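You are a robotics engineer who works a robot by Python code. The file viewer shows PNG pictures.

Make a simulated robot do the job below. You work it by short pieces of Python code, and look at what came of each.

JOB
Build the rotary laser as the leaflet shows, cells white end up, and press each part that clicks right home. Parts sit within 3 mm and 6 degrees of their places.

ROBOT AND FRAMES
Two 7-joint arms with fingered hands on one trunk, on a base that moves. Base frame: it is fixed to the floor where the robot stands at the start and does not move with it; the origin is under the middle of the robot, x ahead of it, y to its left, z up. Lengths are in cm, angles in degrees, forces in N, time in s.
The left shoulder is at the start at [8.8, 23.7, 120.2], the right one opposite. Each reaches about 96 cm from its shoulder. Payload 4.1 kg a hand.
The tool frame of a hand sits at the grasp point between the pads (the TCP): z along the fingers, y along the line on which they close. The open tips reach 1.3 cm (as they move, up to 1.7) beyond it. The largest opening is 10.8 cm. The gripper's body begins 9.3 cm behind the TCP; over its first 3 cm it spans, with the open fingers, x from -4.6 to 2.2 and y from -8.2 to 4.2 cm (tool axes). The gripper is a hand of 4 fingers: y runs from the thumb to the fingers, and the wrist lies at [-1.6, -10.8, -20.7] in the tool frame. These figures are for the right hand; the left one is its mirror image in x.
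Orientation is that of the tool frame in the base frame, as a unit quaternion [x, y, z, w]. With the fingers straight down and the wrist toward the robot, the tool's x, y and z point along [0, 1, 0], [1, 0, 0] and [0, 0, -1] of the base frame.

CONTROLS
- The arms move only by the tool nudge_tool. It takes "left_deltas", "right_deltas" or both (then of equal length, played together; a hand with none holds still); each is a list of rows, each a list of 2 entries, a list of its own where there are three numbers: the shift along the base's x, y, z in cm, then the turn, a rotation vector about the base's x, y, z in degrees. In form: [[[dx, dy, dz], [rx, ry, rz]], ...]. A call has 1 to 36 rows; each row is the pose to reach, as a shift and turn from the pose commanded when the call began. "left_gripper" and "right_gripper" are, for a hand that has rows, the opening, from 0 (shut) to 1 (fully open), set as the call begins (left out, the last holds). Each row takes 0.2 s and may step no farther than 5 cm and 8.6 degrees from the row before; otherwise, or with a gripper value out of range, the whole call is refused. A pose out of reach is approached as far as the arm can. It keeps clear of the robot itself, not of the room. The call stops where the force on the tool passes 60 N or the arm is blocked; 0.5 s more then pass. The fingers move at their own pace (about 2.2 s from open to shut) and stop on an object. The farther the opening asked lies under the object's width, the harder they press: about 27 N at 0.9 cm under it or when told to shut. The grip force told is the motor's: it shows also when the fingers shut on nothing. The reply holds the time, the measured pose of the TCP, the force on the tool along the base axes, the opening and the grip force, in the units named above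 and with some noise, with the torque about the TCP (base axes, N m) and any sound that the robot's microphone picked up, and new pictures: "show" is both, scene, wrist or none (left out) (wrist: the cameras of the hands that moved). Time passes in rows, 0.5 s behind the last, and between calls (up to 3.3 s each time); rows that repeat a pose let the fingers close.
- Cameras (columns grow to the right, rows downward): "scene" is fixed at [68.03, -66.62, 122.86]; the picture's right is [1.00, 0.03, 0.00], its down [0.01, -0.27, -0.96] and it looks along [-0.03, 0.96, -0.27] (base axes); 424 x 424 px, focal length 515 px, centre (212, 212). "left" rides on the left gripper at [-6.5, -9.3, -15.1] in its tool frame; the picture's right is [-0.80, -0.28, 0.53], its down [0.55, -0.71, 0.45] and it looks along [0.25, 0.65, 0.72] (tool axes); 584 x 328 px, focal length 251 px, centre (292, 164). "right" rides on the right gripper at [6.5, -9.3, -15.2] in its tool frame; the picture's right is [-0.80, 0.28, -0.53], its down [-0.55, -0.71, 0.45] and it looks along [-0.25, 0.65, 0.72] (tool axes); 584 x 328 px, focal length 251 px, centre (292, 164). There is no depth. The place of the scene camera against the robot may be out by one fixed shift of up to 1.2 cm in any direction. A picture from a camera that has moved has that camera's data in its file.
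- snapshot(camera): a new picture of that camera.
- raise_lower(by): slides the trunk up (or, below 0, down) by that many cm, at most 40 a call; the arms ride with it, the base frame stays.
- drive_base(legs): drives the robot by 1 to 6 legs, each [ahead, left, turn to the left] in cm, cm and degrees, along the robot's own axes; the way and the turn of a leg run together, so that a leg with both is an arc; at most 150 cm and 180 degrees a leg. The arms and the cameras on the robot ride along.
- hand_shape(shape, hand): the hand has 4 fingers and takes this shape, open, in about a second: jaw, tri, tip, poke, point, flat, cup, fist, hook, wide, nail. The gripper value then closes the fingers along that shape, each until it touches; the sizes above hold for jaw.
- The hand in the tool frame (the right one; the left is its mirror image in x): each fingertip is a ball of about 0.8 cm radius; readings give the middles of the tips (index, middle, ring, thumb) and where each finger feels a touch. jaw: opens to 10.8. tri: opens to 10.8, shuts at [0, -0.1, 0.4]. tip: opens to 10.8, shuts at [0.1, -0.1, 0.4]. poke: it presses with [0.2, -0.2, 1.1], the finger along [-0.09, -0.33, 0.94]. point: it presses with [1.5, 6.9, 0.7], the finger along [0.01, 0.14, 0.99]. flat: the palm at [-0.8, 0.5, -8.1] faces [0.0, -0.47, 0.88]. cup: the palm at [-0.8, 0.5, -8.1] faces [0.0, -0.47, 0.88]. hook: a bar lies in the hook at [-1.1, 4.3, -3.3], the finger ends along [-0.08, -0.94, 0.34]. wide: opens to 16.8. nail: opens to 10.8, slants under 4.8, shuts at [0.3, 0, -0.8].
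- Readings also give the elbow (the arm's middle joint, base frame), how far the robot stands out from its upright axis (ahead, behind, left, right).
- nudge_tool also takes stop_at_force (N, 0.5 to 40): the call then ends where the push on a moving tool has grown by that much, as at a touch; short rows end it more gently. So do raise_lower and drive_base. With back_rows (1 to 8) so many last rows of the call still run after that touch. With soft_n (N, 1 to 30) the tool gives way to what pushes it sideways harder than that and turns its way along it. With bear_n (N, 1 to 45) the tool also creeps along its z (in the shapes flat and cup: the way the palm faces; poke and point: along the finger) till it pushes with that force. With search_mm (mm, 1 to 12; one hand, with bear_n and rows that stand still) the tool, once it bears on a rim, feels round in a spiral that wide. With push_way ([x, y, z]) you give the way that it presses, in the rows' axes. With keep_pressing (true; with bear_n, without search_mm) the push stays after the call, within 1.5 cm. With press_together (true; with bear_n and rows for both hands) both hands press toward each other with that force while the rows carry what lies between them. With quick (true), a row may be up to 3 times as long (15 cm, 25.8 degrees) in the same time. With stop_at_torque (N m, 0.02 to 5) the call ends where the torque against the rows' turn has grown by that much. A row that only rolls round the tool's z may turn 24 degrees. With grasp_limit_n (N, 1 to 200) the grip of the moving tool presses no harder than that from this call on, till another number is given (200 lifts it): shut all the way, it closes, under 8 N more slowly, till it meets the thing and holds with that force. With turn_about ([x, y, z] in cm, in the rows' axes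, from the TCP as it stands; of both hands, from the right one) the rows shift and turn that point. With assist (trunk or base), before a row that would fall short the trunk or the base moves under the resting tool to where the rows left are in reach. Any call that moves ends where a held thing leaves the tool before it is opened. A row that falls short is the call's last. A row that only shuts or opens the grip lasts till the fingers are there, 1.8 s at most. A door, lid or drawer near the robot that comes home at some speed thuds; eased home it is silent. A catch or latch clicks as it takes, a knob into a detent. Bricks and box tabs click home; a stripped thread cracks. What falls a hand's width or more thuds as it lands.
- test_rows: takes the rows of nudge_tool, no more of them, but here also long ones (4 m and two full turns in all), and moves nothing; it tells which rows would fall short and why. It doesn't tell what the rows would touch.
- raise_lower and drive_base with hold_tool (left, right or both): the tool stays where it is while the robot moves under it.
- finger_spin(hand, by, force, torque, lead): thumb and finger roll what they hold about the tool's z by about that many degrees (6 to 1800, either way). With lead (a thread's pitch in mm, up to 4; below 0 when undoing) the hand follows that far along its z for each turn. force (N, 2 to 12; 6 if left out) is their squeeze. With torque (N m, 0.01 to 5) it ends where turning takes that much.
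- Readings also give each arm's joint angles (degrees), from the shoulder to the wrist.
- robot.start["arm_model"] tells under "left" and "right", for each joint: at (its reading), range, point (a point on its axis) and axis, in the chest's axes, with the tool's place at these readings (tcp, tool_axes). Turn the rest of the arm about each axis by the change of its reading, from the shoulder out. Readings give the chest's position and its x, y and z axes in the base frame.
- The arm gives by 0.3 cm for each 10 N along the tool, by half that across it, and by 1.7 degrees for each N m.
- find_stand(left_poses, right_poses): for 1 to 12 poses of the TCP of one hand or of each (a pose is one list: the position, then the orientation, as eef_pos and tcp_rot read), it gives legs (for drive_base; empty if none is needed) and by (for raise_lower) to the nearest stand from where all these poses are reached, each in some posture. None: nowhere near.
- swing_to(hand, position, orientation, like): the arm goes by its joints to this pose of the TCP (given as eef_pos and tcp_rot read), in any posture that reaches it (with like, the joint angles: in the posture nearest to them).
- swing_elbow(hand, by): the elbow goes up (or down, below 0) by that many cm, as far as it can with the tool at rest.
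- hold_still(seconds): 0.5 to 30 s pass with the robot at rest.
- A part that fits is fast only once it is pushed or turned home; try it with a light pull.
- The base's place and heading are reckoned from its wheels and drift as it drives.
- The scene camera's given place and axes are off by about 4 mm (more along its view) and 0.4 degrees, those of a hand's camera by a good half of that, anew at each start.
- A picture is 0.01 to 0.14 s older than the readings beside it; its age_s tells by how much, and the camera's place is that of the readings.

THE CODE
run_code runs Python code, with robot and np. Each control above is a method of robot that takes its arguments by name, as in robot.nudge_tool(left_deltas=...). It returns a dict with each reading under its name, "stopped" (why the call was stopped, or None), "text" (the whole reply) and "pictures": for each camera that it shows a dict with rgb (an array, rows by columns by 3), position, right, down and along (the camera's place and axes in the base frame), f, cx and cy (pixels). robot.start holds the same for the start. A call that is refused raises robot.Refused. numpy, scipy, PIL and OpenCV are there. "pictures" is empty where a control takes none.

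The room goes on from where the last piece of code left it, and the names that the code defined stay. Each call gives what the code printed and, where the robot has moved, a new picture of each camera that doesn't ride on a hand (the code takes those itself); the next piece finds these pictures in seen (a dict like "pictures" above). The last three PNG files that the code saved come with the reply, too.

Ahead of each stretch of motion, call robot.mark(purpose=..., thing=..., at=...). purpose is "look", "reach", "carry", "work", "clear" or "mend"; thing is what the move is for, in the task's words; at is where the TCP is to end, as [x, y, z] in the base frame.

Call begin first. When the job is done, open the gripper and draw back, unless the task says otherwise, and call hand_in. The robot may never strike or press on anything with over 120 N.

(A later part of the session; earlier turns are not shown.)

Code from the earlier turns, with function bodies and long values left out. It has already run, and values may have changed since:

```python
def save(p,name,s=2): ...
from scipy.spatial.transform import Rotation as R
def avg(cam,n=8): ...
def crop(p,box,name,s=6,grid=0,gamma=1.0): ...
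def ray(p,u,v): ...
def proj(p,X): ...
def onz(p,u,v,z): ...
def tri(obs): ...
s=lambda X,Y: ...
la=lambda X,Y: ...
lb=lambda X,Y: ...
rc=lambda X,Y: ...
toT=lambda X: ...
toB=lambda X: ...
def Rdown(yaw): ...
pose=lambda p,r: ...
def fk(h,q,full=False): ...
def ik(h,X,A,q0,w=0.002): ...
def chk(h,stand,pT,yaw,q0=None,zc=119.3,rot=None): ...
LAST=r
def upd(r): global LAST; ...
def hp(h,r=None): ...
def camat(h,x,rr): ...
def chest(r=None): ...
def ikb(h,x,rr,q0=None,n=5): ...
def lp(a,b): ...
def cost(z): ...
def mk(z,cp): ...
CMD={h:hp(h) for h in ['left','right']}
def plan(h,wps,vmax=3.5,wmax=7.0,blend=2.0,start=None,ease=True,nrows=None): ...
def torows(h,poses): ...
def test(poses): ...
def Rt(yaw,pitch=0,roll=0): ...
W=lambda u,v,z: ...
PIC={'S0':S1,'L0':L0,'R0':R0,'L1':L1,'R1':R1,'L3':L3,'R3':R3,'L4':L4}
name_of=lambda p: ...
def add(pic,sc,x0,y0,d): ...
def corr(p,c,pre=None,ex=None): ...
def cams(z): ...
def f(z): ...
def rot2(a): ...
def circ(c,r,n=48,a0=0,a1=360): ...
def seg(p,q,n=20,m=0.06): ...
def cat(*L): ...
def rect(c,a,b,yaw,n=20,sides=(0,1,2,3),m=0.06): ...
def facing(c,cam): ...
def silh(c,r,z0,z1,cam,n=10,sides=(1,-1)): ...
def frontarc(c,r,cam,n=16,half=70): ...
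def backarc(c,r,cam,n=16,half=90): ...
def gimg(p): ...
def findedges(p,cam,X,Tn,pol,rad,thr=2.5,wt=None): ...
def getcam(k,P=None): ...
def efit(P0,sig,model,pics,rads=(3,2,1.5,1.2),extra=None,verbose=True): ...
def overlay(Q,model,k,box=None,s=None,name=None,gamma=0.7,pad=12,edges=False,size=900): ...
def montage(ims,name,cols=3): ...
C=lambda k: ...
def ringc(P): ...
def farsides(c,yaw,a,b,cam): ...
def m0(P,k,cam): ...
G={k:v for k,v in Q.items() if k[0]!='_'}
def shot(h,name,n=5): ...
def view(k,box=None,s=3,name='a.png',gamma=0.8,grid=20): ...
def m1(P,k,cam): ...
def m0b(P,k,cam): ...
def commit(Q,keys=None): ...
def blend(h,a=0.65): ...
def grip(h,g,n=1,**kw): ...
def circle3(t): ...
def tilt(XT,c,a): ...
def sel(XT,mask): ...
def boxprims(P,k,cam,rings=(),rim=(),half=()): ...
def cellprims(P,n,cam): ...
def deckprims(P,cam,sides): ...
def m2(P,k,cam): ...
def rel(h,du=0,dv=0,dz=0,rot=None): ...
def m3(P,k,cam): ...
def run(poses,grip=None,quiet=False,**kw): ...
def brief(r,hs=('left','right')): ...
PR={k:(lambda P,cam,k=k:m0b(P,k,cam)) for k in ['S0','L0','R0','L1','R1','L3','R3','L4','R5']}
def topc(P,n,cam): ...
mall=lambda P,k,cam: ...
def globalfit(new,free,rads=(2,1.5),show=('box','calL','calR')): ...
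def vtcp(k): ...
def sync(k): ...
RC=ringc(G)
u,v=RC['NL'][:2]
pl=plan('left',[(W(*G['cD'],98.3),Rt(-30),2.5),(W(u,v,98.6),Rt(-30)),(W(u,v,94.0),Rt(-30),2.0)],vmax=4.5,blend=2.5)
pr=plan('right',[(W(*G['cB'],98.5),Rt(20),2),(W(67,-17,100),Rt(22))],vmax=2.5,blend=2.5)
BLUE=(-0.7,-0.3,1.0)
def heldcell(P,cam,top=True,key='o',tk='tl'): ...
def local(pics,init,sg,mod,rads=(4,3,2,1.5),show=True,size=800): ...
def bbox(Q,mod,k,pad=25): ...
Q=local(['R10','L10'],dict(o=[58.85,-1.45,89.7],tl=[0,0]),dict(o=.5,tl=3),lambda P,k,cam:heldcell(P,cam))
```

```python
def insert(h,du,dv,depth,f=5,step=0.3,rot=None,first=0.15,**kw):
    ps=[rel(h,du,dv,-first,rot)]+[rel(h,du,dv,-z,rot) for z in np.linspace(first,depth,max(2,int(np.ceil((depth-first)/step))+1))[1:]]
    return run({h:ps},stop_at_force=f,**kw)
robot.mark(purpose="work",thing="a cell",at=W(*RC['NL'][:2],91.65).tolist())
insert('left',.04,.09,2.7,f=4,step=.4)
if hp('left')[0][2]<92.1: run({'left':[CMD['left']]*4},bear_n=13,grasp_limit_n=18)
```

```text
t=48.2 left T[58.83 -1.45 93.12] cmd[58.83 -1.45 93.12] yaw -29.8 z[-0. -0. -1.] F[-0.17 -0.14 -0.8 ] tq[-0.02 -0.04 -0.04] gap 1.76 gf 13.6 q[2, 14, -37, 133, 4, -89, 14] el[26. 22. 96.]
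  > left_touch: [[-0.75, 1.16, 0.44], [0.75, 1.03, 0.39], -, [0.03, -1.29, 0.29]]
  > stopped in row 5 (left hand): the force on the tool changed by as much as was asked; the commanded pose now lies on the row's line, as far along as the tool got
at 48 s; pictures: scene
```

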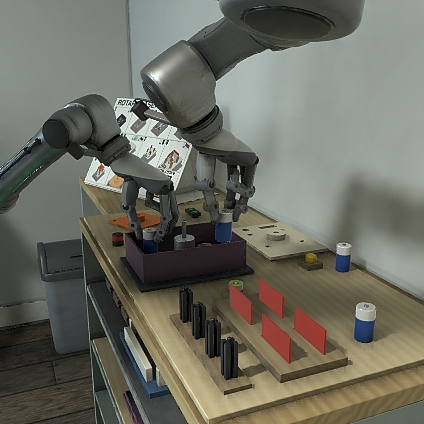

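```python
shot('right','R11');shot('left','L11');PR['R11']=PR['R10'];PR['L11']=PR['L10']
Q=local(['R11','L11'],dict(o=[58.85,-1.45,89.05],tl=[0,0]),dict(o=.5,tl=3),lambda P,k,cam:heldcell(P,cam))
print('err',Q['o']-RC['NL'],'tcp',toT(vtcp('L11')[0]))
montage([crop(PIC['R11'],(10,130,90,200),'b.png',10,gamma=.6),crop(PIC['L11'],(290,195,360,265),'b.png',10,gamma=.6)],'b.png')
```

```text
edges 410 median |res| px 0.13
   o [58.77 -1.45 89.01] +- [0.02 0.02 0.03]
   tl [-0.49 -0.53] +- [0.38 0.41]
   exR11 [-0.07  0.03  0.02 -0.    0.04  0.02] +- [0.04 0.04 0.03 0.05 0.08 0.07]
   exL11 [-0.01 -0.01 -0.05  0.02 -0.02 -0.01] +- [0.04 0.04 0.04 0.09 0.1  0.08]
err [-0.07  0.04 -0.02] tcp [58.76 -1.51 93.12]
at 48 s; pictures: a.png, b.png
```

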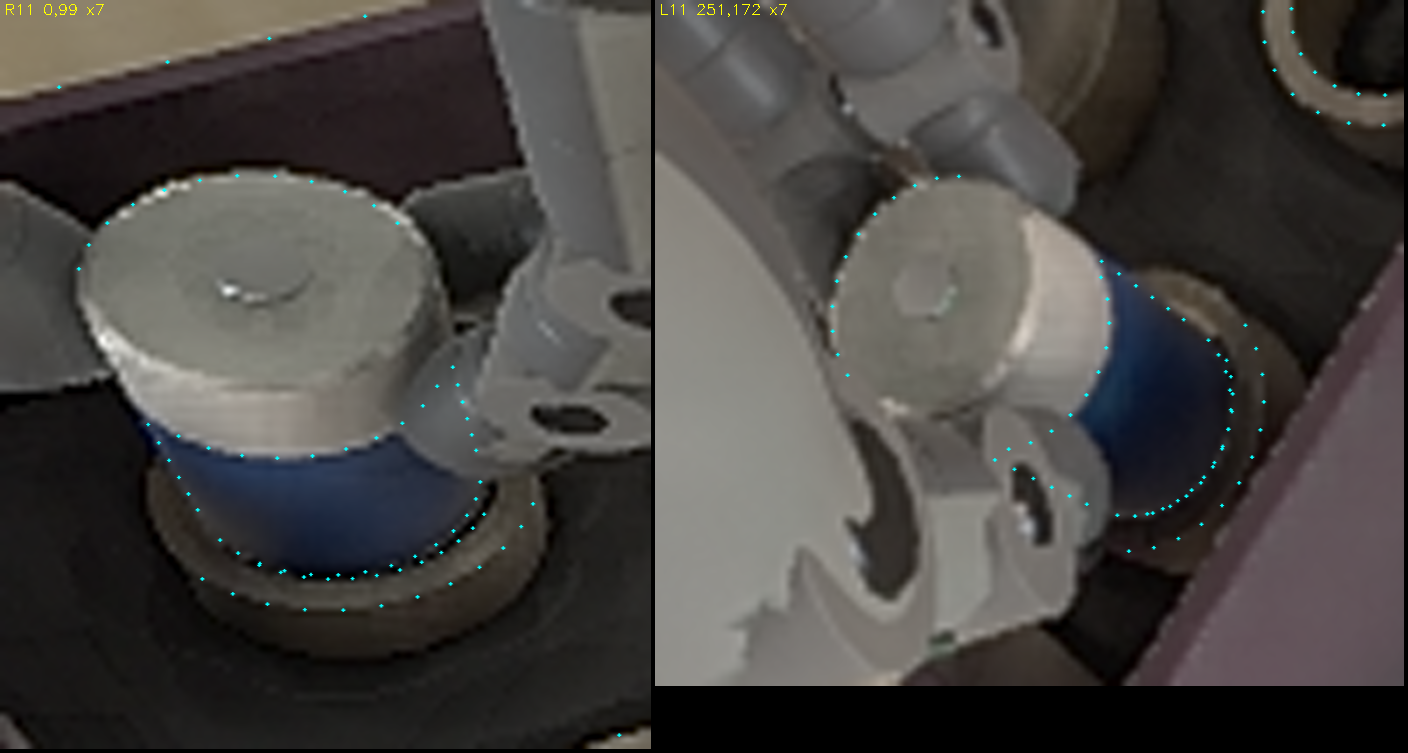

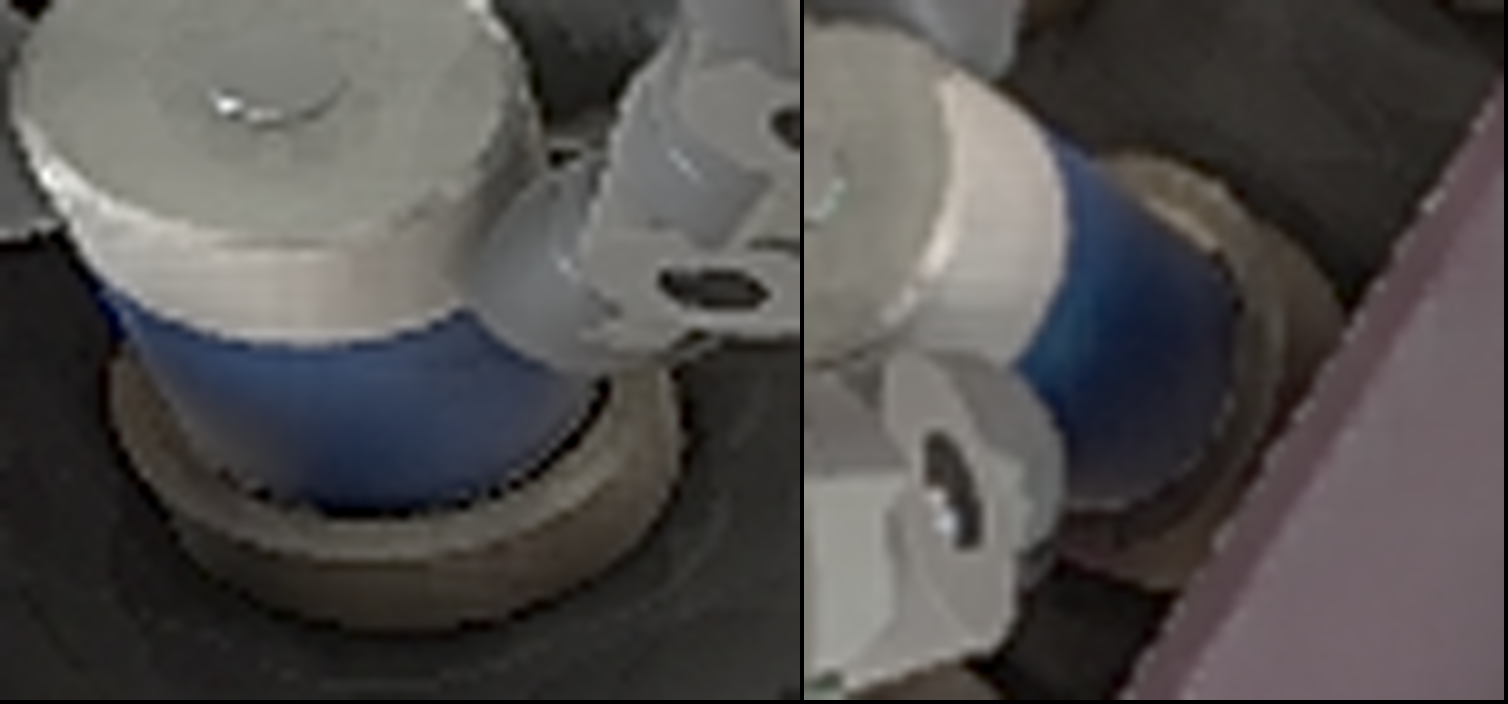

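```python
insert('left',.10,-.04,1.9,f=4,step=.3,first=-0.03)
if hp('left')[0][2]<92.1: run({'left':[CMD['left']]*4},bear_n=13,grasp_limit_n=18)
```

```text
t=50.4 left T[58.92 -1.48 91.85] cmd[58.92 -1.48 91.85] yaw -29.8 z[-0. -0. -1.] F[-0.19 -0.68  1.1 ] tq[-0.01 -0.01 -0.01] gap 1.78 gf 14.2 q[0, 14, -38, 132, 4, -86, 14] el[25. 21. 97.]
  > left_touch: [[-0.75, 1.06, 0.5], [0.67, 0.97, 0.38], -, [-0.04, -1.34, 0.34]]
  > stopped in row 8 (left hand): the force on the tool changed by as much as was asked; the commanded pose now lies on the row's line, as far along as the tool got
t=51.7 left T[58.82 -1.38 91.4 ] cmd[58.82 -1.39 91.07] yaw -29.8 z[-0. -0. -1.] F[ 0.13  0.05 10.9 ] tq[-0.04 -0.02  0.  ] gap 1.78 gf 17.8 q[0, 15, -38, 131, 4, -86, 14] el[25. 22. 96.]
  > left_mean force: [-0.51, 0.19, 9.59]
  > left_touch: [[-0.84, 1.11, 0.47], [0.63, 0.99, 0.42], -, [-0.02, -1.25, 0.33]]
at 52 s; pictures: scene
```

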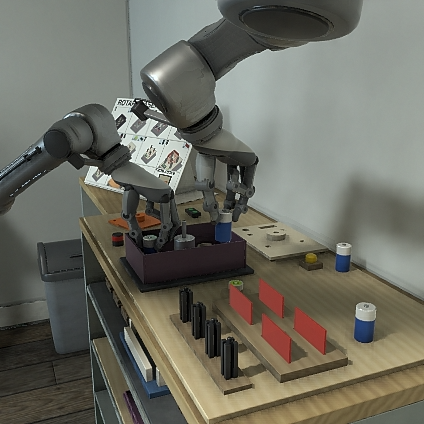

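```python
shot('right','R12');shot('left','L12');PR['R12']=PR['R10'];PR['L12']=PR['L10']
Q=local(['R12','L12'],dict(o=[58.84,-1.49,87.55],tl=[0,0]),dict(o=[.03,.03,.5],tl=3),lambda P,k,cam:heldcell(P,cam)[2:])
print('tcp',toT(vtcp('L12')[0]))
```

```text
edges 363 median |res| px 0.12
   o [58.84 -1.49 87.53] +- [0.03 0.03 0.04]
   tl [-0.99  0.43] +- [0.54 0.56]
   exR12 [-0.09  0.04 -0.    0.01  0.05  0.03] +- [0.04 0.04 0.03 0.05 0.08 0.07]
   exL12 [-0.04  0.02 -0.05 -0.01 -0.01  0.01] +- [0.04 0.03 0.04 0.08 0.1  0.08]
tcp [58.83 -1.48 91.56]
at 52 s; pictures: a.png
```

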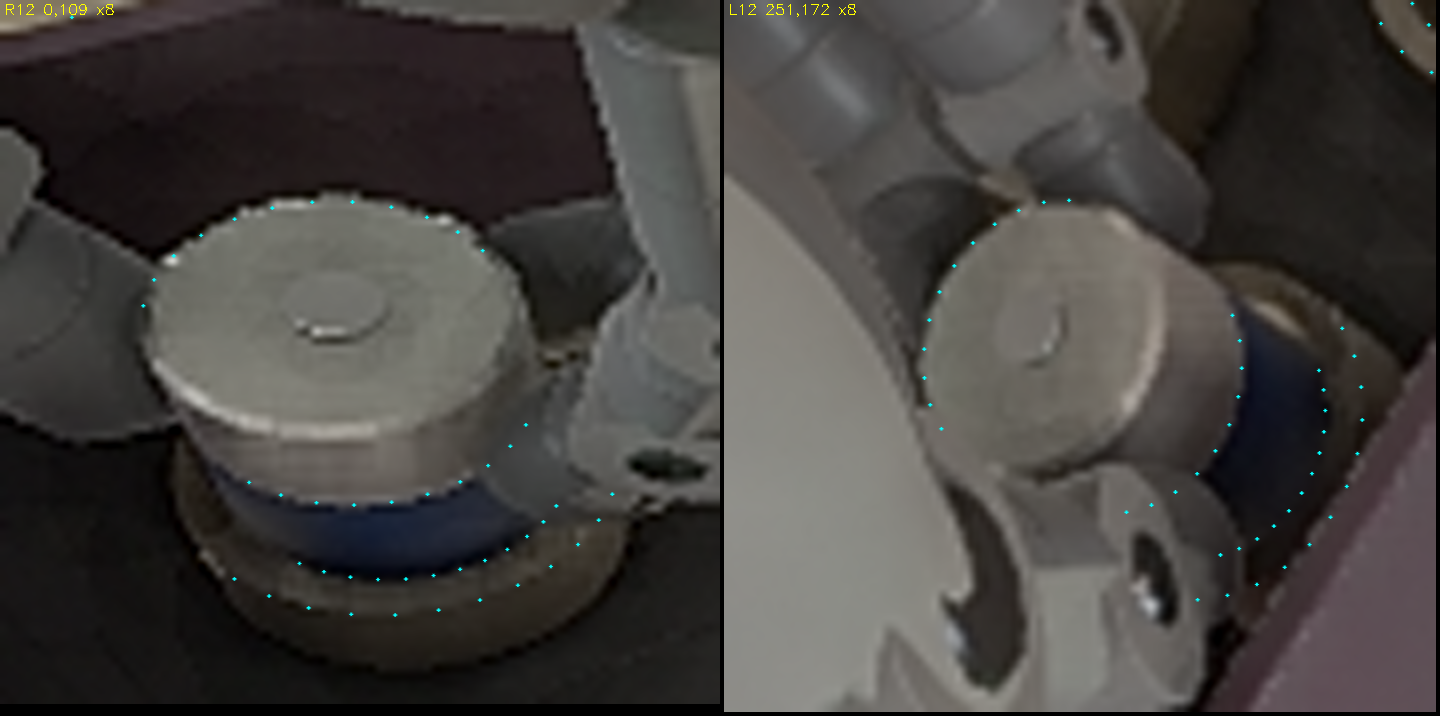

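```python
CMD['left']=(W(58.83,-1.48,CMD['left'][0][2]+.1),CMD['left'][1])
robot.mark(purpose="clear",thing="a cell",at=W(68,13,102).tolist())
run({'left':[rel('left',0,0,.45)]},grip={'left':0.28})
sync('R12')
robot.mark(purpose="carry",thing="a cell",at=W(*RC['NR'][:2],91.9).tolist())
u,v=RC['NR'][:2]
pl=plan('left',[(W(58.83,-1.48,97.5),Rt(-30),2.5),(W(68,13,102),Rt(-45))],vmax=4.5,blend=2.5)
pr=[CMD['right']]*3+plan('right',[(W(u,v-1,99.5),Rt(22)),(W(u,v,98),Rt(22),2),(W(u,v,94.0),Rt(22),2.0)],vmax=3.5,blend=2.5)
test({'right':pr,'left':pl})
run({'right':pr,'left':pl})
shot('right','R13');shot('left','L13');view('R13');view('L13',name='b.png')
```

```text
t=52.4 left T[58.85 -1.34 91.44] cmd[58.83 -1.48 91.62] yaw -29.8 z[-0.  0. -1.] F[0.51 0.65 0.8 ] tq[ 0.03 -0.01  0.05] gap 2.17 gf 0.1 q[0, 15, -38, 131, 4, -86, 14] el[25. 22. 96.]
  > left_touch: [[-0.63, 1.03, 0.52], [0.6, 1.01, 0.39], -, [0.0, -1.3, 0.32]]
sync right [-0.24 -0.09  0.13] [-0.01  0.25 -0.29]
12 rows: every row is in reach
left fingertips at the last pose, as now bent (base frame): [[58.1, 38.1, 101.3], [58.6, 39.9, 101.4], [57.4, 42.3, 108.9], [54.9, 40.5, 101.5]]
right fingertips at the last pose, as now bent (base frame): [[57.1, 18.8, 93.6], [58.6, 17.6, 93.6], [58.4, 14.9, 101.1], [55.5, 15.7, 93.8]]
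t=56.2 right T[58.71 -7.41 94.19] cmd[58.84 -7.5  94.  ] yaw 21.8 z[-0.01 -0.   -1.  ] F[ 0.07  0.41 -0.5 ] tq[-0.02  0.04 -0.03] gap 1.97 gf 14.6 q[66, 31, -83, 120, -151, 81, -95] el[ 58. -44. 122.]
t=56.2 left T[ 68.05  13.2  101.93] cmd[ 68.  13. 102.] yaw -44.9 z[ 0. -0. -1.] F[-0.2  -1.44  0.8 ] tq[ 0.01 -0.03  0.01] gap 3.11 gf 0.0 q[15, 30, -8, 130, 48, -95, -4] el[ 35.  32. 103.]
  > right_touch: [[0.68, 1.04, 0.4], [-0.82, 1.1, 0.42], -, [-0.12, -1.38, 0.23]]
at 56 s; pictures: scene, a.png, b.png
```

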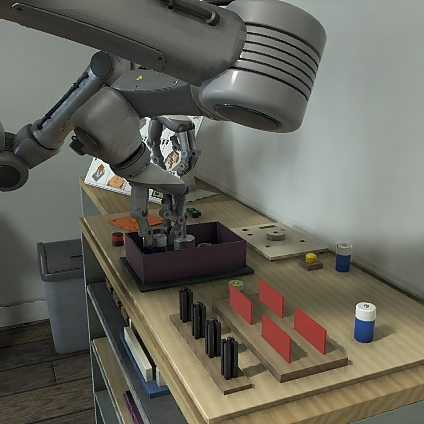

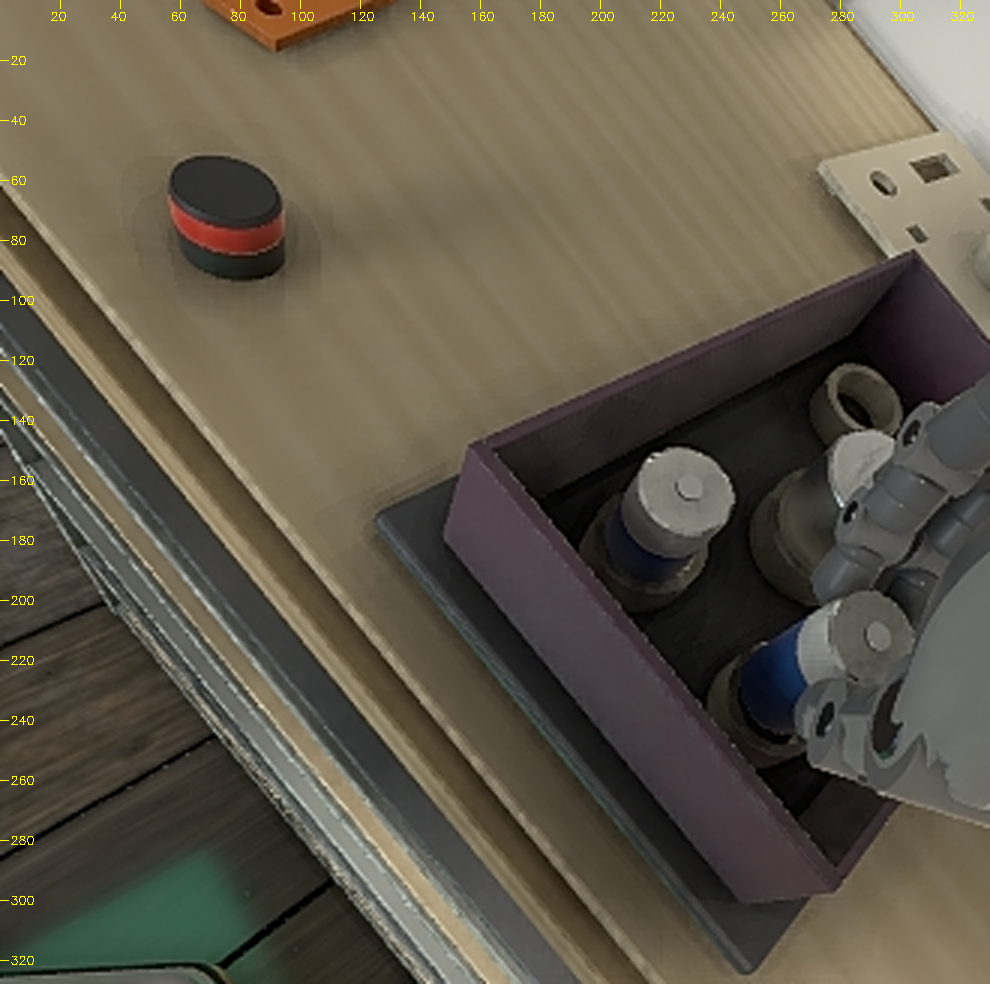

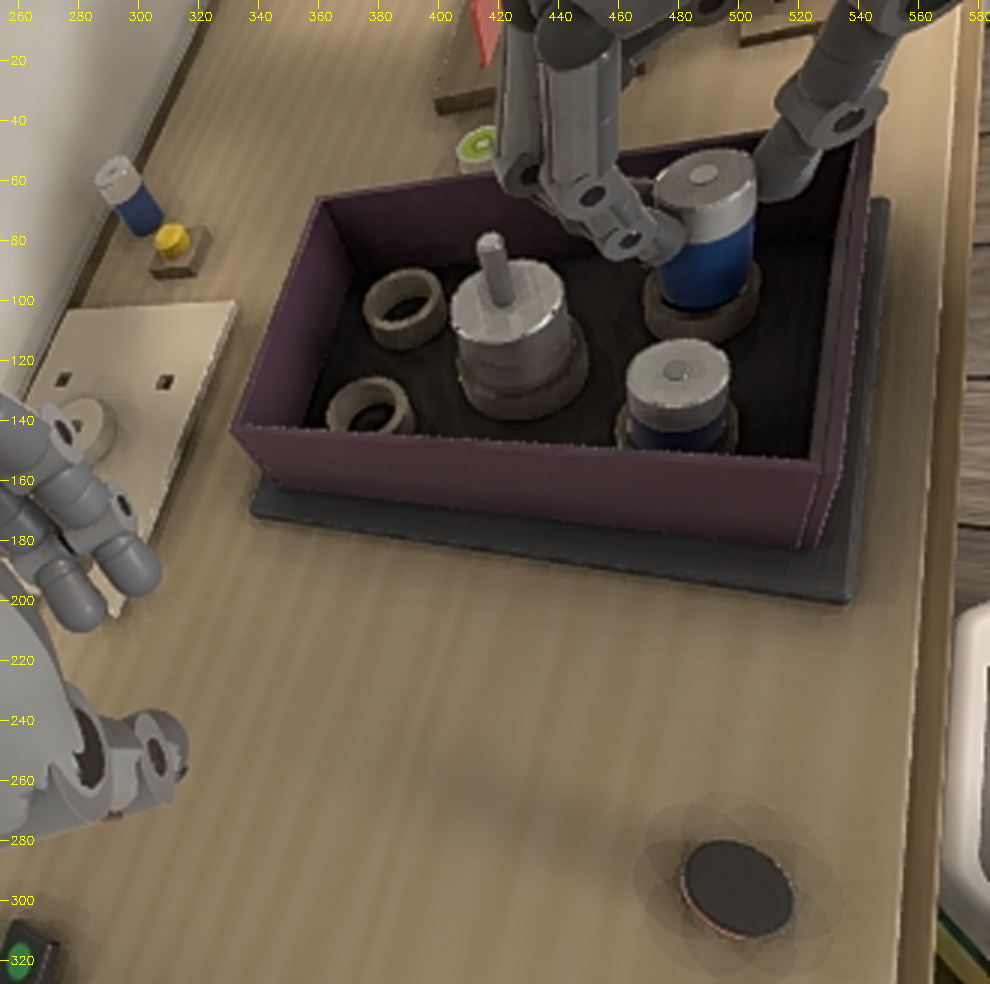

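```python
def placed(P,n,cam):
    c=ringc(P)[n];return [('ptop',backarc([c[0],c[1],92.28],P['cell'][0],cam,12,80),1)]
PR['R13']=lambda P,cam:boxprims(P,'R13',cam,[],(0,1),['NR','FL'])+placed(P,'NL',cam)+[('r',rect([*P['box'][:2],P['bdim'][2]],P['bdim'][0],P['bdim'][1],P['box'][2],20,(2,)),0)]
PR['L13']=lambda P,cam:boxprims(P,'L13',cam,['FR'],(0,3),['NR','C'])+deckprims(P,cam,(3,))[:1]+cellprims(P,'C',cam)
Q=local(['R13','L13'],dict(o=[58.8,-7.45,89.7],tl=[0,0]),dict(o=.5,tl=3),lambda P,k,cam:heldcell(P,cam))
print('err',Q['o']-RC['NR'],'tcp',toT(vtcp('R13')[0]))
```

```text
edges 308 median |res| px 0.15
   o [58.71 -7.18 89.59] +- [0.03 0.03 0.04]
   tl [ 1.57 -1.73] +- [0.5  0.51]
   exR13 [ 0.06  0.   -0.08  0.01  0.03 -0.01] +- [0.04 0.04 0.04 0.09 0.09 0.09]
   exL13 [ 0.05  0.03 -0.02  0.    0.05  0.06] +- [0.06 0.05 0.05 0.07 0.08 0.07]
err [-0.13  0.32  0.55] tcp [58.91 -7.38 93.96]
at 56 s; pictures: a.png
```

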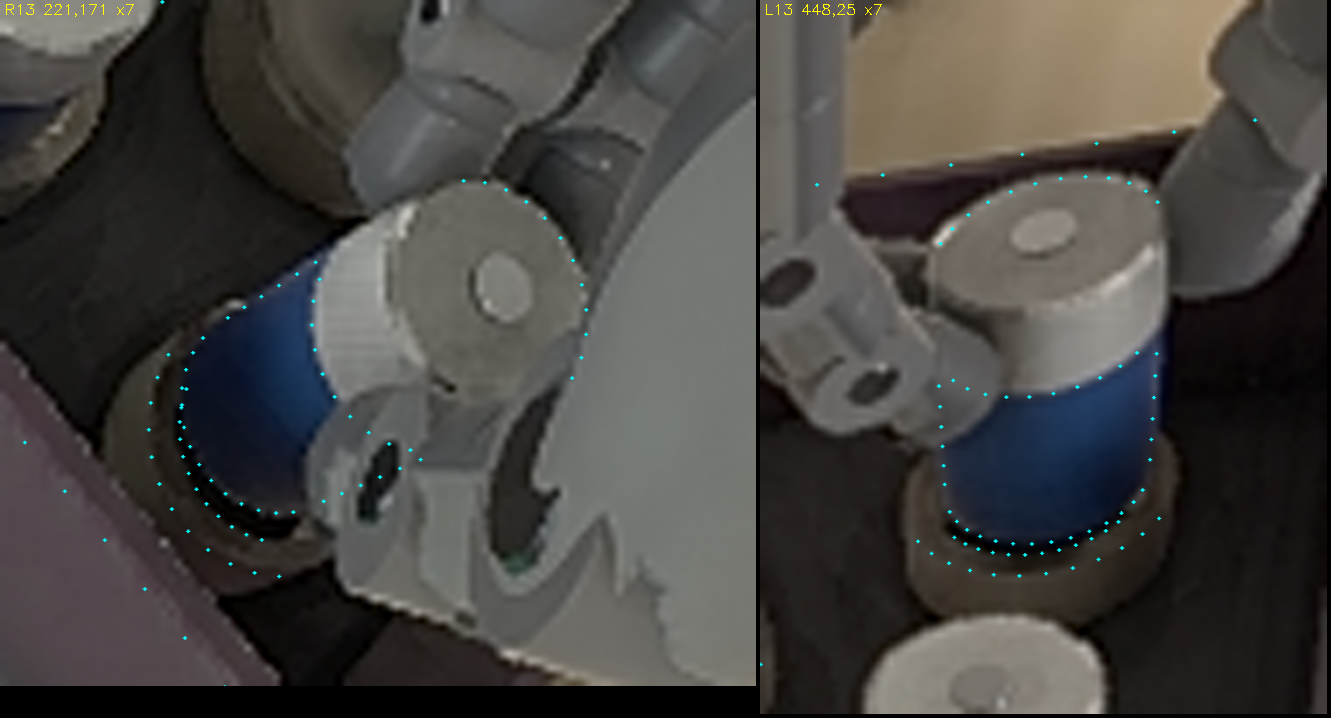

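```python
def corrpose(h,o,tgt,tl=(0,0),dyaw=0,k=1.0):
    """TCP pose that brings held point o (table) to tgt, undoing lean tl and turning by dyaw"""
    c,cr=CMD[h];Qr=R.from_rotvec(np.radians(toB([k*tl[1],-k*tl[0],dyaw])))
    return toB(tgt)+Qr.apply(c-toB(o)),Qr*cr
def godown(h,p,rr,depth,f=4,step=.35,pre=2,**kw):
    c,cr=CMD[h];ps=plan(h,[(p,rr)],ease=False,nrows=pre)
    ps+=[(p-[0,0,z],rr) for z in np.linspace(0,depth,int(np.ceil(depth/step))+1)[1:]]
    return run({h:ps},stop_at_force=f,**kw)
sync('R13')
robot.mark(purpose="work",thing="a cell",at=W(*RC['NR'][:2],91.9).tolist())
p,rr=corrpose('right',Q['o'],[*RC['NR'][:2],89.4],Q['tl'],k=0.8)
godown('right',p,rr,2.2)
```

```text
sync right [ 0.07  0.13 -0.04] [ 0.01  0.35 -0.25]
t=58.8 right T[58.8  -7.63 92.01] cmd[58.8  -7.63 92.01] yaw 21.8 z[ 0.02 -0.03 -1.  ] F[-0.71 -0.12  1.  ] tq[-0.01 -0.01  0.01] gap 2.03 gf 14.7 q[65, 30, -85, 119, -154, 81, -94] el[ 58. -44. 122.]
  > right_touch: [[0.62, 0.96, 0.4], [-0.71, 1.04, 0.38], -, [-0.08, -1.34, 0.28]]
  > stopped in row 9 (right hand): the force on the tool changed by as much as was asked; the commanded pose now lies on the row's line, as far along as the tool got
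at 59 s; pictures: scene
```

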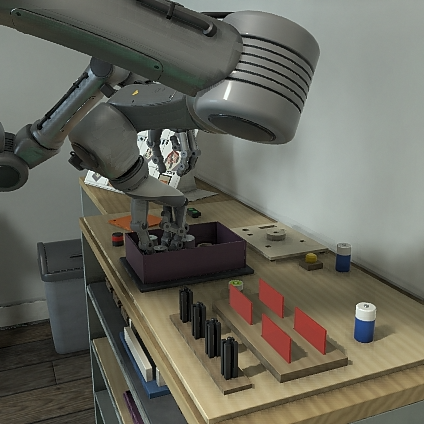

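```python
robot.mark(purpose="clear",thing="a cell",at=W(58.8,-7.6,96).tolist())
grip('right',0.29,n=2)
robot.mark(purpose="reach",thing="a cell",at=W(*G['cA'],91.25).tolist())
c0=toT(CMD['right'][0])
pr=plan('right',[(W(c0[0],c0[1],97.5),Rt(22),2.5),(W(G['cA'][0]-1,G['cA'][1]+1.5,97),Rt(0)),(W(*G['cA'],93.8),Rt(0),1.8)],vmax=4.6,blend=2.5)
run({'right':pr})
shot('right','R14');view('R14')
```

```text
t=60.1 right T[58.82 -7.47 91.82] cmd[58.8  -7.63 92.01] yaw 21.8 z[ 0.02 -0.03 -1.  ] F[ 0.47 -0.43  0.2 ] tq[-0.01  0.02  0.01] gap 3.13 gf 0.0 q[65, 30, -85, 119, -154, 81, -94] el[ 58. -44. 121.]
  > right_mean force: [0.36, 0.05, 0.41]
  > right_touch: [-, -, -, [0.14, -3.74, -1.01]]
t=64.2 right T[ 78.42 -38.34  93.79] cmd[ 78.2  -38.45  93.8 ] yaw 0.5 z[-0.    0.01 -1.  ] F[ 0.61 -0.6   0.3 ] tq[-0.06  0.04 -0.02] gap 3.25 gf 0.2 q[64, 65, -82, 97, -134, 46, -113] el[ 49. -62. 131.]
at 64 s; pictures: scene, a.png
```

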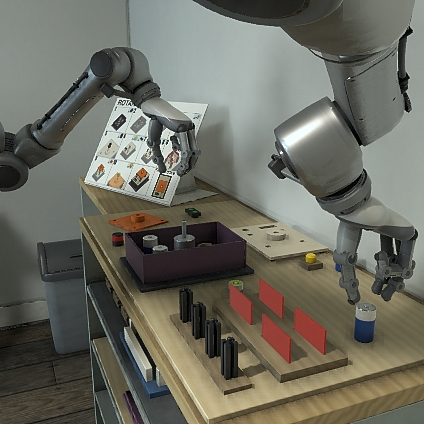

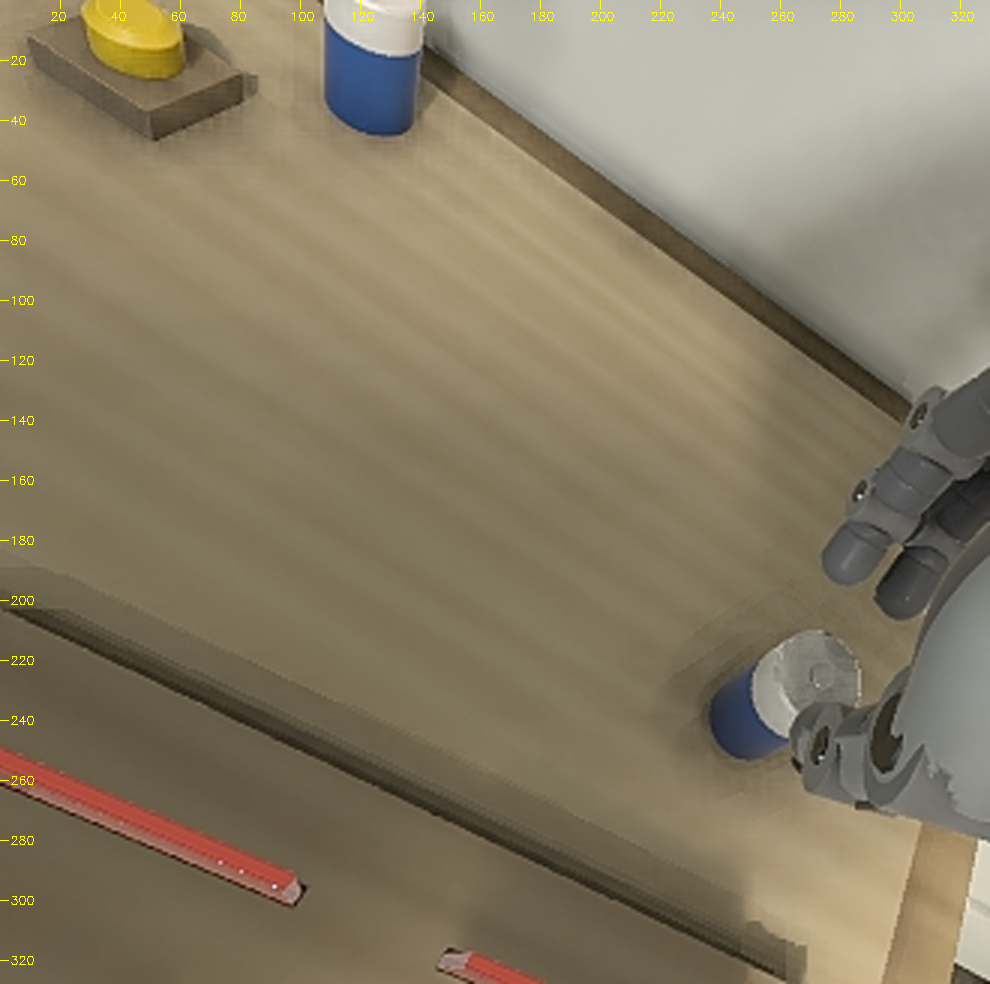

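```python
PR['R14']=lambda P,cam:topc(P,'A',cam)+cellprims(P,'C',cam)[1:]
Q=local(['R14'],{},{},lambda P,k,cam:[],show=False)
sync('R14')
run({'right':plan('right',[(W(*G['cA'],91.25),Rt(0))],vmax=1.2)},stop_at_force=6)
grip('right',0.1,n=2,grasp_limit_n=10)
t=[p for p in LAST['right_touch'] if p];print(circle3(t) if len(t)==3 else t)
assert len(t)==3
robot.mark(purpose="carry",thing="a cell",at=W(*RC['FL'][:2],92.7).tolist())
u,v=RC['FL'][:2]
pr=plan('right',[(W(*G['cA'],99),Rt(0),3),(W(u+1.5,v-8,99.3),Rt(0)),(W(u,v,99),Rt(0)),(W(u,v,94.1),Rt(0),2.0)],vmax=4.6,blend=2.5)
run({'right':pr})
shot('right','R15');shot('left','L15');view('R15');view('L15',name='b.png')
```

```text
edges 36 median |res| px 0.24
   exR14 [ 0.02  0.08 -0.03 -0.07  0.03  0.08] +- [0.04 0.05 0.05 0.1  0.1  0.07]
sync right [ 0.3  -0.05 -0.14] [0.23 0.07 0.34]
t=65.8 right T[ 77.86 -38.45  91.16] cmd[ 78.2  -38.45  91.25] yaw -0.1 z[ 0.  0. -1.] F[-0.12 -0.27 -0.4 ] tq[ 0.    0.   -0.04] gap 3.25 gf 0.1 q[61, 63, -82, 96, -138, 46, -110] el[ 49. -62. 130.]
t=67.3 right T[ 77.86 -38.44  91.15] cmd[ 78.2  -38.45  91.25] yaw -0.1 z[ 0.  0. -1.] F[0.66 0.25 0.3 ] tq[-0.    0.02  0.02] gap 1.98 gf 10.0 q[61, 63, -82, 96, -138, 46, -110] el[ 49. -62. 130.]
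  > right_mean force: [0.06, -0.02, -0.12]
  > right_touch: [[0.75, 1.19, 0.44], [-0.67, 1.28, 0.4], -, [0.09, -1.15, 0.36]]
(array([-0.03,  0.15]), np.float64(1.302083091118087))
t=71.8 right T[69.57 -1.54 94.06] cmd[69.87 -1.49 94.1 ] yaw 0.1 z[ 0. -0. -1.] F[-0.67  0.95 -0.6 ] tq[-0.01  0.01 -0.01] gap 1.92 gf 10.4 q[73, 19, -82, 94, -144, 83, -85] el[ 61. -35. 125.]
  > right_touch: [[0.6, 1.18, 0.39], [-0.73, 1.17, 0.31], -, [-0.01, -1.25, 0.31]]
at 72 s; pictures: scene, a.png, b.png
```

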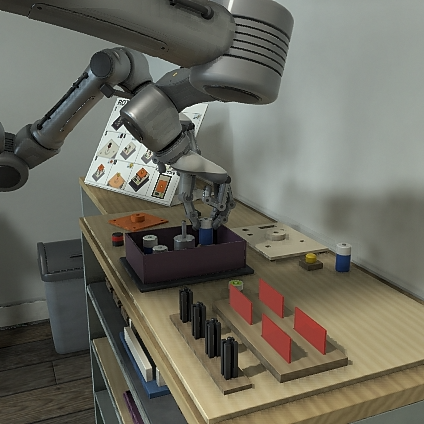

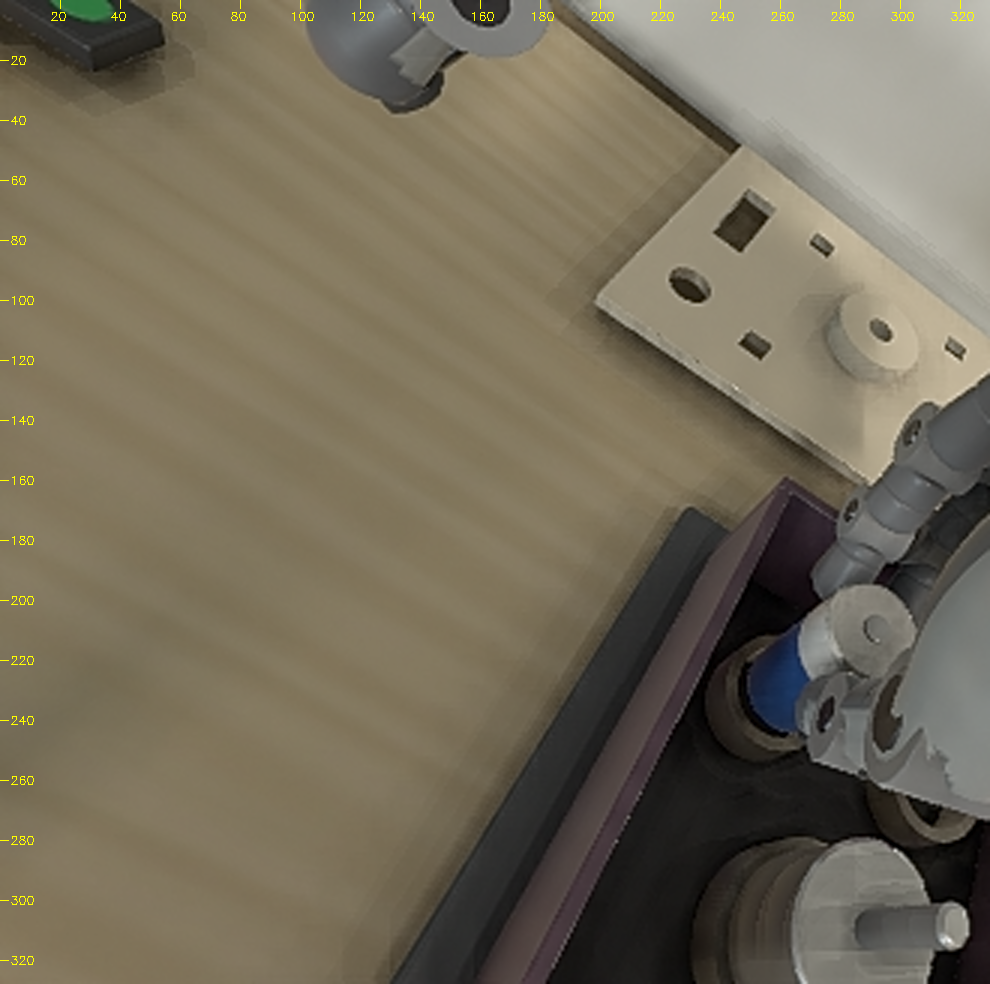

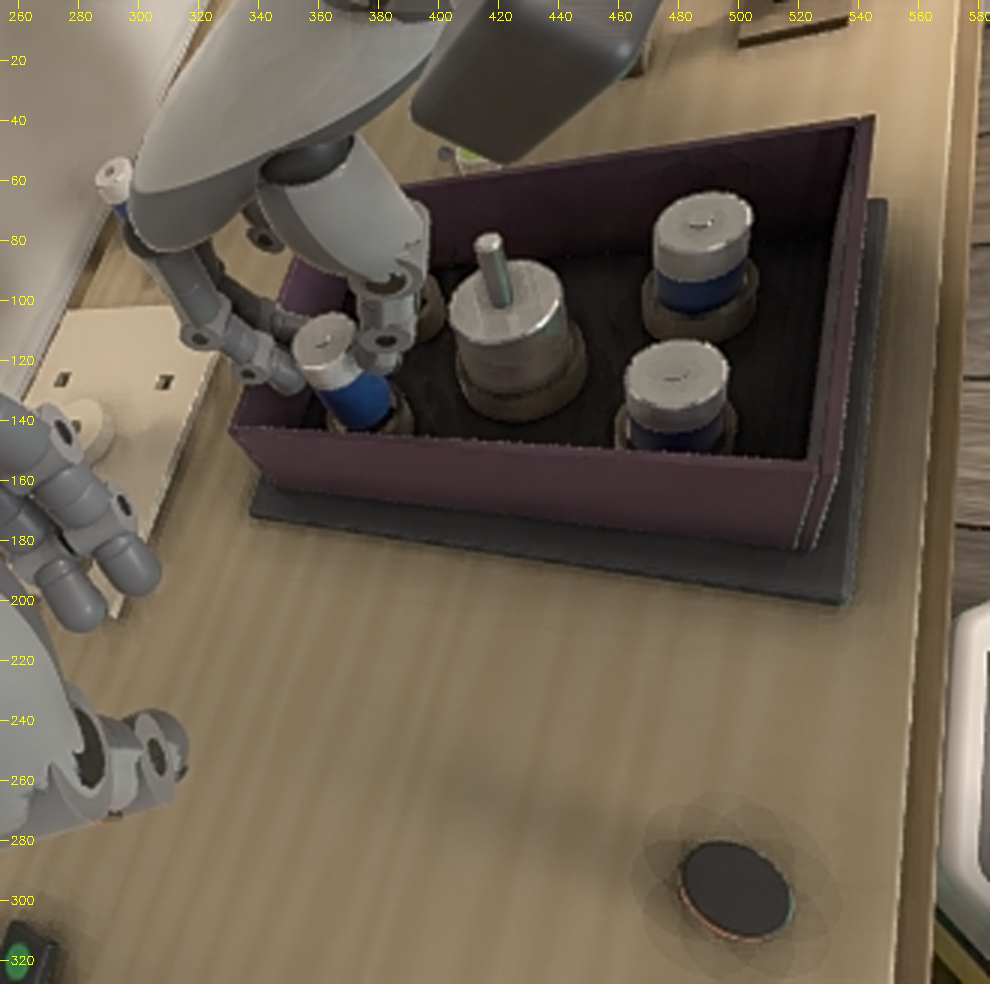

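```python
PR['R15']=lambda P,cam:boxprims(P,'R15',cam,[],(1,),['FL','C'])+deckprims(P,cam,(0,1))
PR['L15']=lambda P,cam:boxprims(P,'L15',cam,[],(3,),['NR','C'])+placed(P,'NL',cam)+placed(P,'NR',cam)+[('rim',rect([*P['box'][:2],P['bdim'][2]],P['bdim'][0]-.8,P['bdim'][1]-.8,P['box'][2],20,(1,)),0)]
Q=local(['R15','L15'],dict(o=[69.7,-1.5,89.6],tl=[0,0]),dict(o=.5,tl=3),lambda P,k,cam:heldcell(P,cam))
print('err',Q['o']-RC['FL'],'tcp',toT(vtcp('R15')[0]))
```

```text
edges 234 median |res| px 0.14
   o [69.57 -1.37 89.83] +- [0.04 0.04 0.08]
   tl [3.19 1.36] +- [0.62 0.56]
   exR15 [-0.07  0.07  0.02 -0.06  0.01  0.01] +- [0.04 0.04 0.04 0.08 0.07 0.09]
   exL15 [ 0.01  0.08 -0.04  0.    0.02  0.03] +- [0.06 0.05 0.06 0.09 0.1  0.08]
err [-0.3   0.12  0.79] tcp [69.74 -1.48 94.01]
at 72 s; pictures: a.png
```

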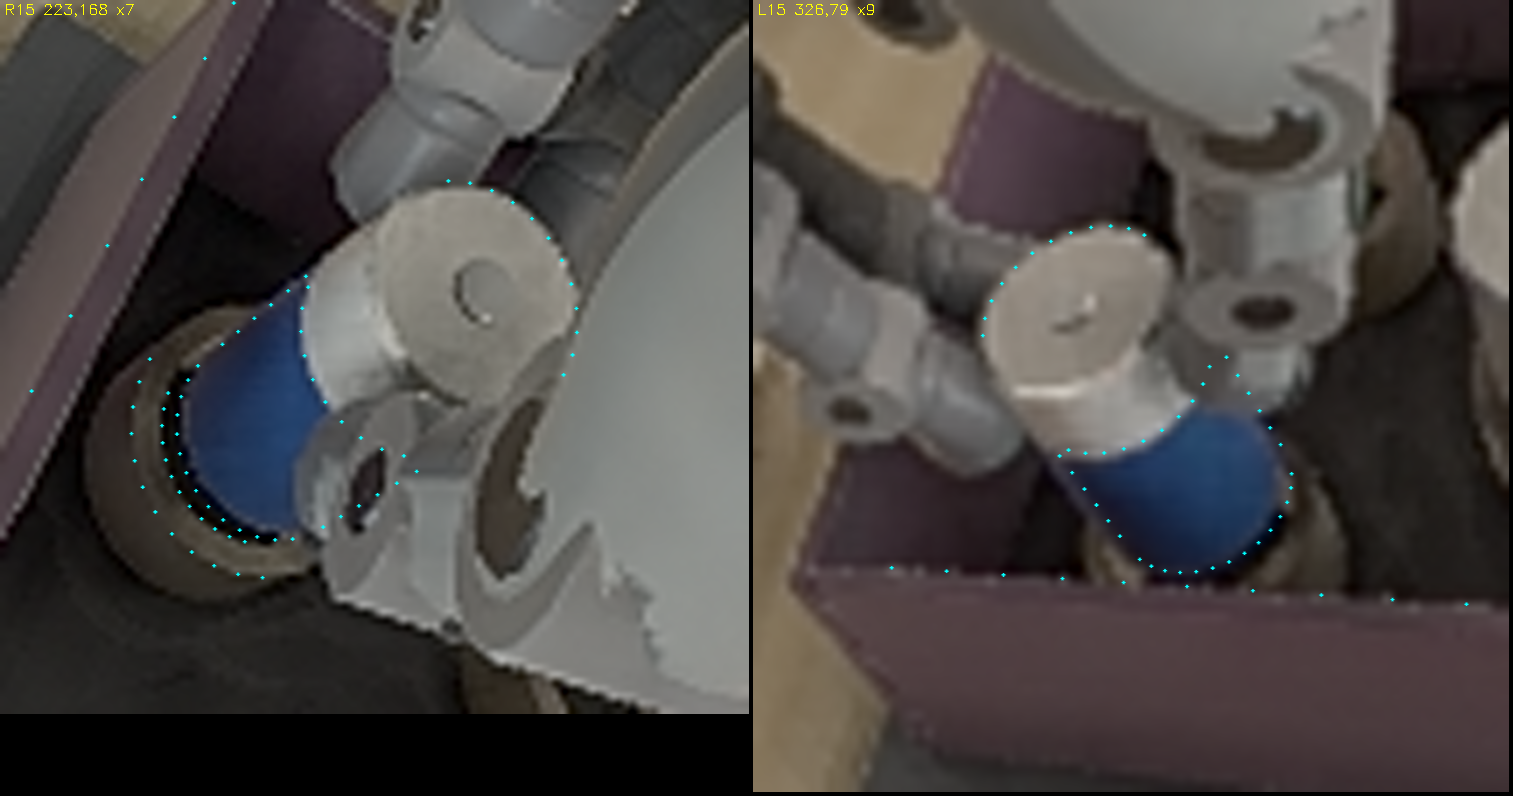

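```python
BLUE=(-0.6,0,1.0)
def heldcell(P,cam,top=True,key='o',tk='tl'):
    o=P[key];a=P[tk];r_=P['cell'][0];H=4.75
    L=[('cb',tilt(frontarc(o,r_,cam,14,70),o,a),1,BLUE),('cs',tilt(silh(o,r_,o[2]+.1,o[2]+2.6,cam,6),o,a),1,BLUE),('cw',tilt(frontarc(o+[0,0,3.2],r_,cam,10,55),o,a),1,(-1,0,0.3))]
    if top:L.append(('ct',tilt(backarc(o+[0,0,H],r_,cam,12,70),o,a),1))
    return L
Q=local(['R15','L15'],dict(o=[69.7,-1.5,89.7],tl=[0,0]),dict(o=.5,tl=3),lambda P,k,cam:heldcell(P,cam),rads=(3,2,1.5))
print('err',Q['o']-RC['FL'],'tcp',toT(vtcp('R15')[0]))
```

```text
edges 217 median |res| px 0.14
   o [69.71 -1.45 89.62] +- [0.05 0.05 0.13]
   tl [3.   0.14] +- [1.01 0.95]
   exR15 [-0.06  0.06  0.01 -0.07  0.01  0.01] +- [0.04 0.04 0.04 0.08 0.07 0.09]
   exL15 [ 0.01  0.08 -0.04  0.    0.02  0.02] +- [0.06 0.05 0.06 0.09 0.1  0.08]
err [-0.16  0.04  0.58] tcp [69.74 -1.48 94.02]
at 72 s; pictures: a.png
```

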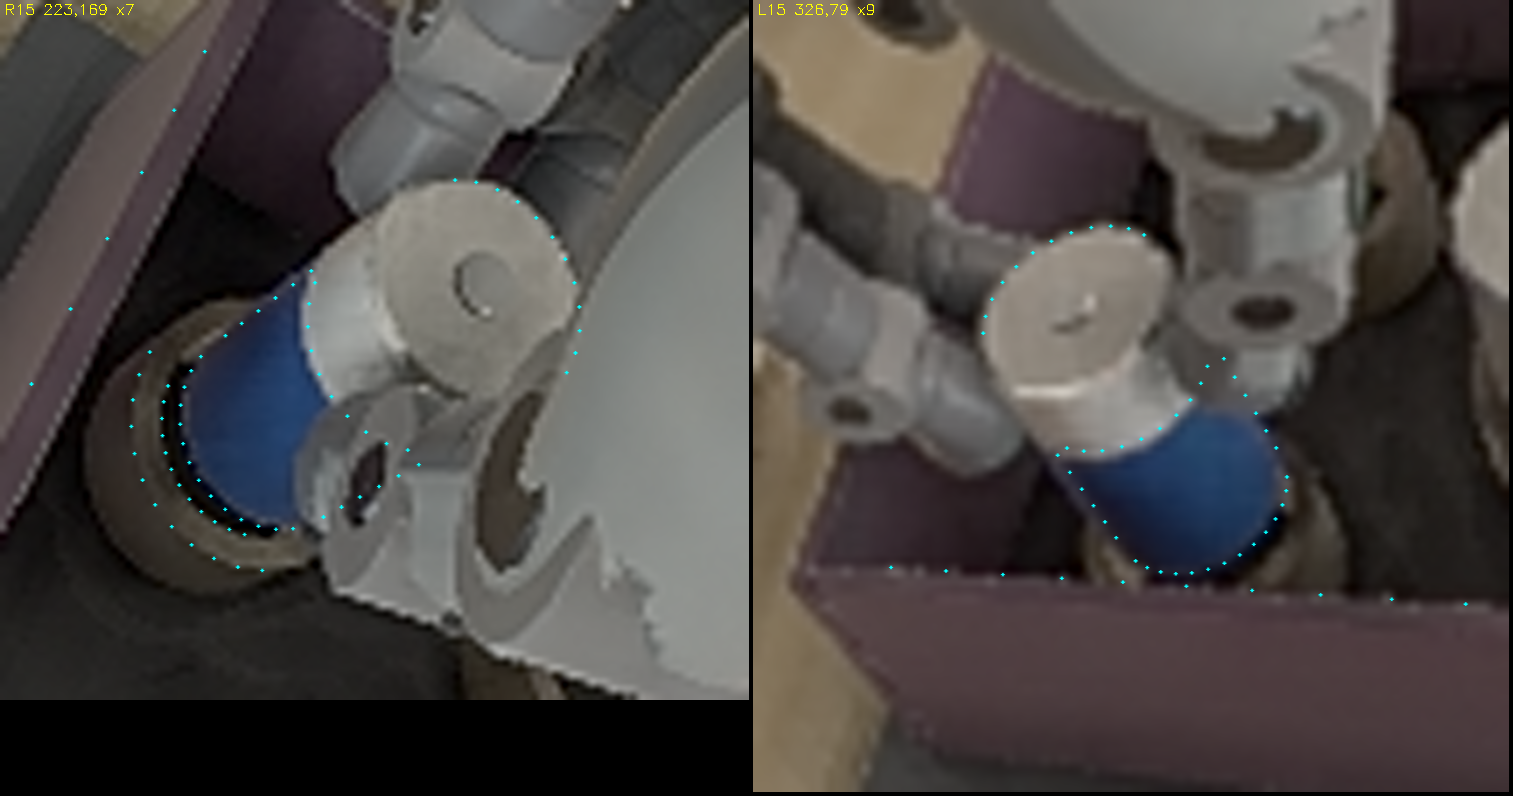

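```python
def heldcell(P,cam,top=True,key='o',tk='tl'):
    o=P[key];a=P[tk];r_=P['cell'][0];H=4.75
    L=[('cb',tilt(frontarc(o,r_,cam,14,70),o,a),1,BLUE),('cs',tilt(silh(o,r_,o[2]+.1,o[2]+2.6,cam,6),o,a),1,BLUE),('cw',tilt(frontarc(o+[0,0,3.2],r_,cam,10,55),o,a),1,(1,0,0))]
    if top:L.append(('ct',tilt(backarc(o+[0,0,H],r_,cam,12,70),o,a),1))
    return L
Q=local(['R15','L15'],dict(o=[69.7,-1.5,89.65],tl=[1,0]),dict(o=.5,tl=3),lambda P,k,cam:heldcell(P,cam),rads=(3,2,1.5))
print('err',Q['o']-RC['FL'],'tcp',toT(vtcp('R15')[0]))
sync('R15')
robot.mark(purpose="work",thing="a cell",at=W(*RC['FL'][:2],92.55).tolist())
p,rr=corrpose('right',Q['o'],[*RC['FL'][:2],89.4],Q['tl'],k=0.7)
godown('right',p,rr,1.25)
```

```text
edges 241 median |res| px 0.15
   o [69.65 -1.37 89.81] +- [0.04 0.04 0.08]
   tl [2.23 1.33] +- [0.56 0.54]
   exR15 [-0.07  0.07  0.02 -0.06  0.01  0.01] +- [0.04 0.04 0.04 0.08 0.07 0.08]
   exL15 [ 0.01  0.08 -0.03  0.01  0.02  0.03] +- [0.06 0.05 0.06 0.09 0.1  0.08]
err [-0.22  0.12  0.77] tcp [69.75 -1.49 94.01]
sync right [-0.12  0.   -0.09] [-0.34 -0.08 -0.09]
t=73.4 right T[69.62 -1.59 93.45] cmd[69.62 -1.59 93.45] yaw -0.1 z[ 0.03  0.01 -1.  ] F[ 0.39  0.38 -1.1 ] tq[-0.04 -0.   -0.01] gap 2.06 gf 10.2 q[72, 19, -82, 95, -147, 83, -84] el[ 60. -35. 124.]
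  > right_touch: [[0.63, 1.21, 0.39], [-0.67, 1.1, 0.41], -, [0.02, -1.24, 0.31]]
  > stopped in row 6 (right hand): the force on the tool changed by as much as was asked; the commanded pose now lies on the row's line, as far along as the tool got
at 73 s; pictures: scene, a.png
```

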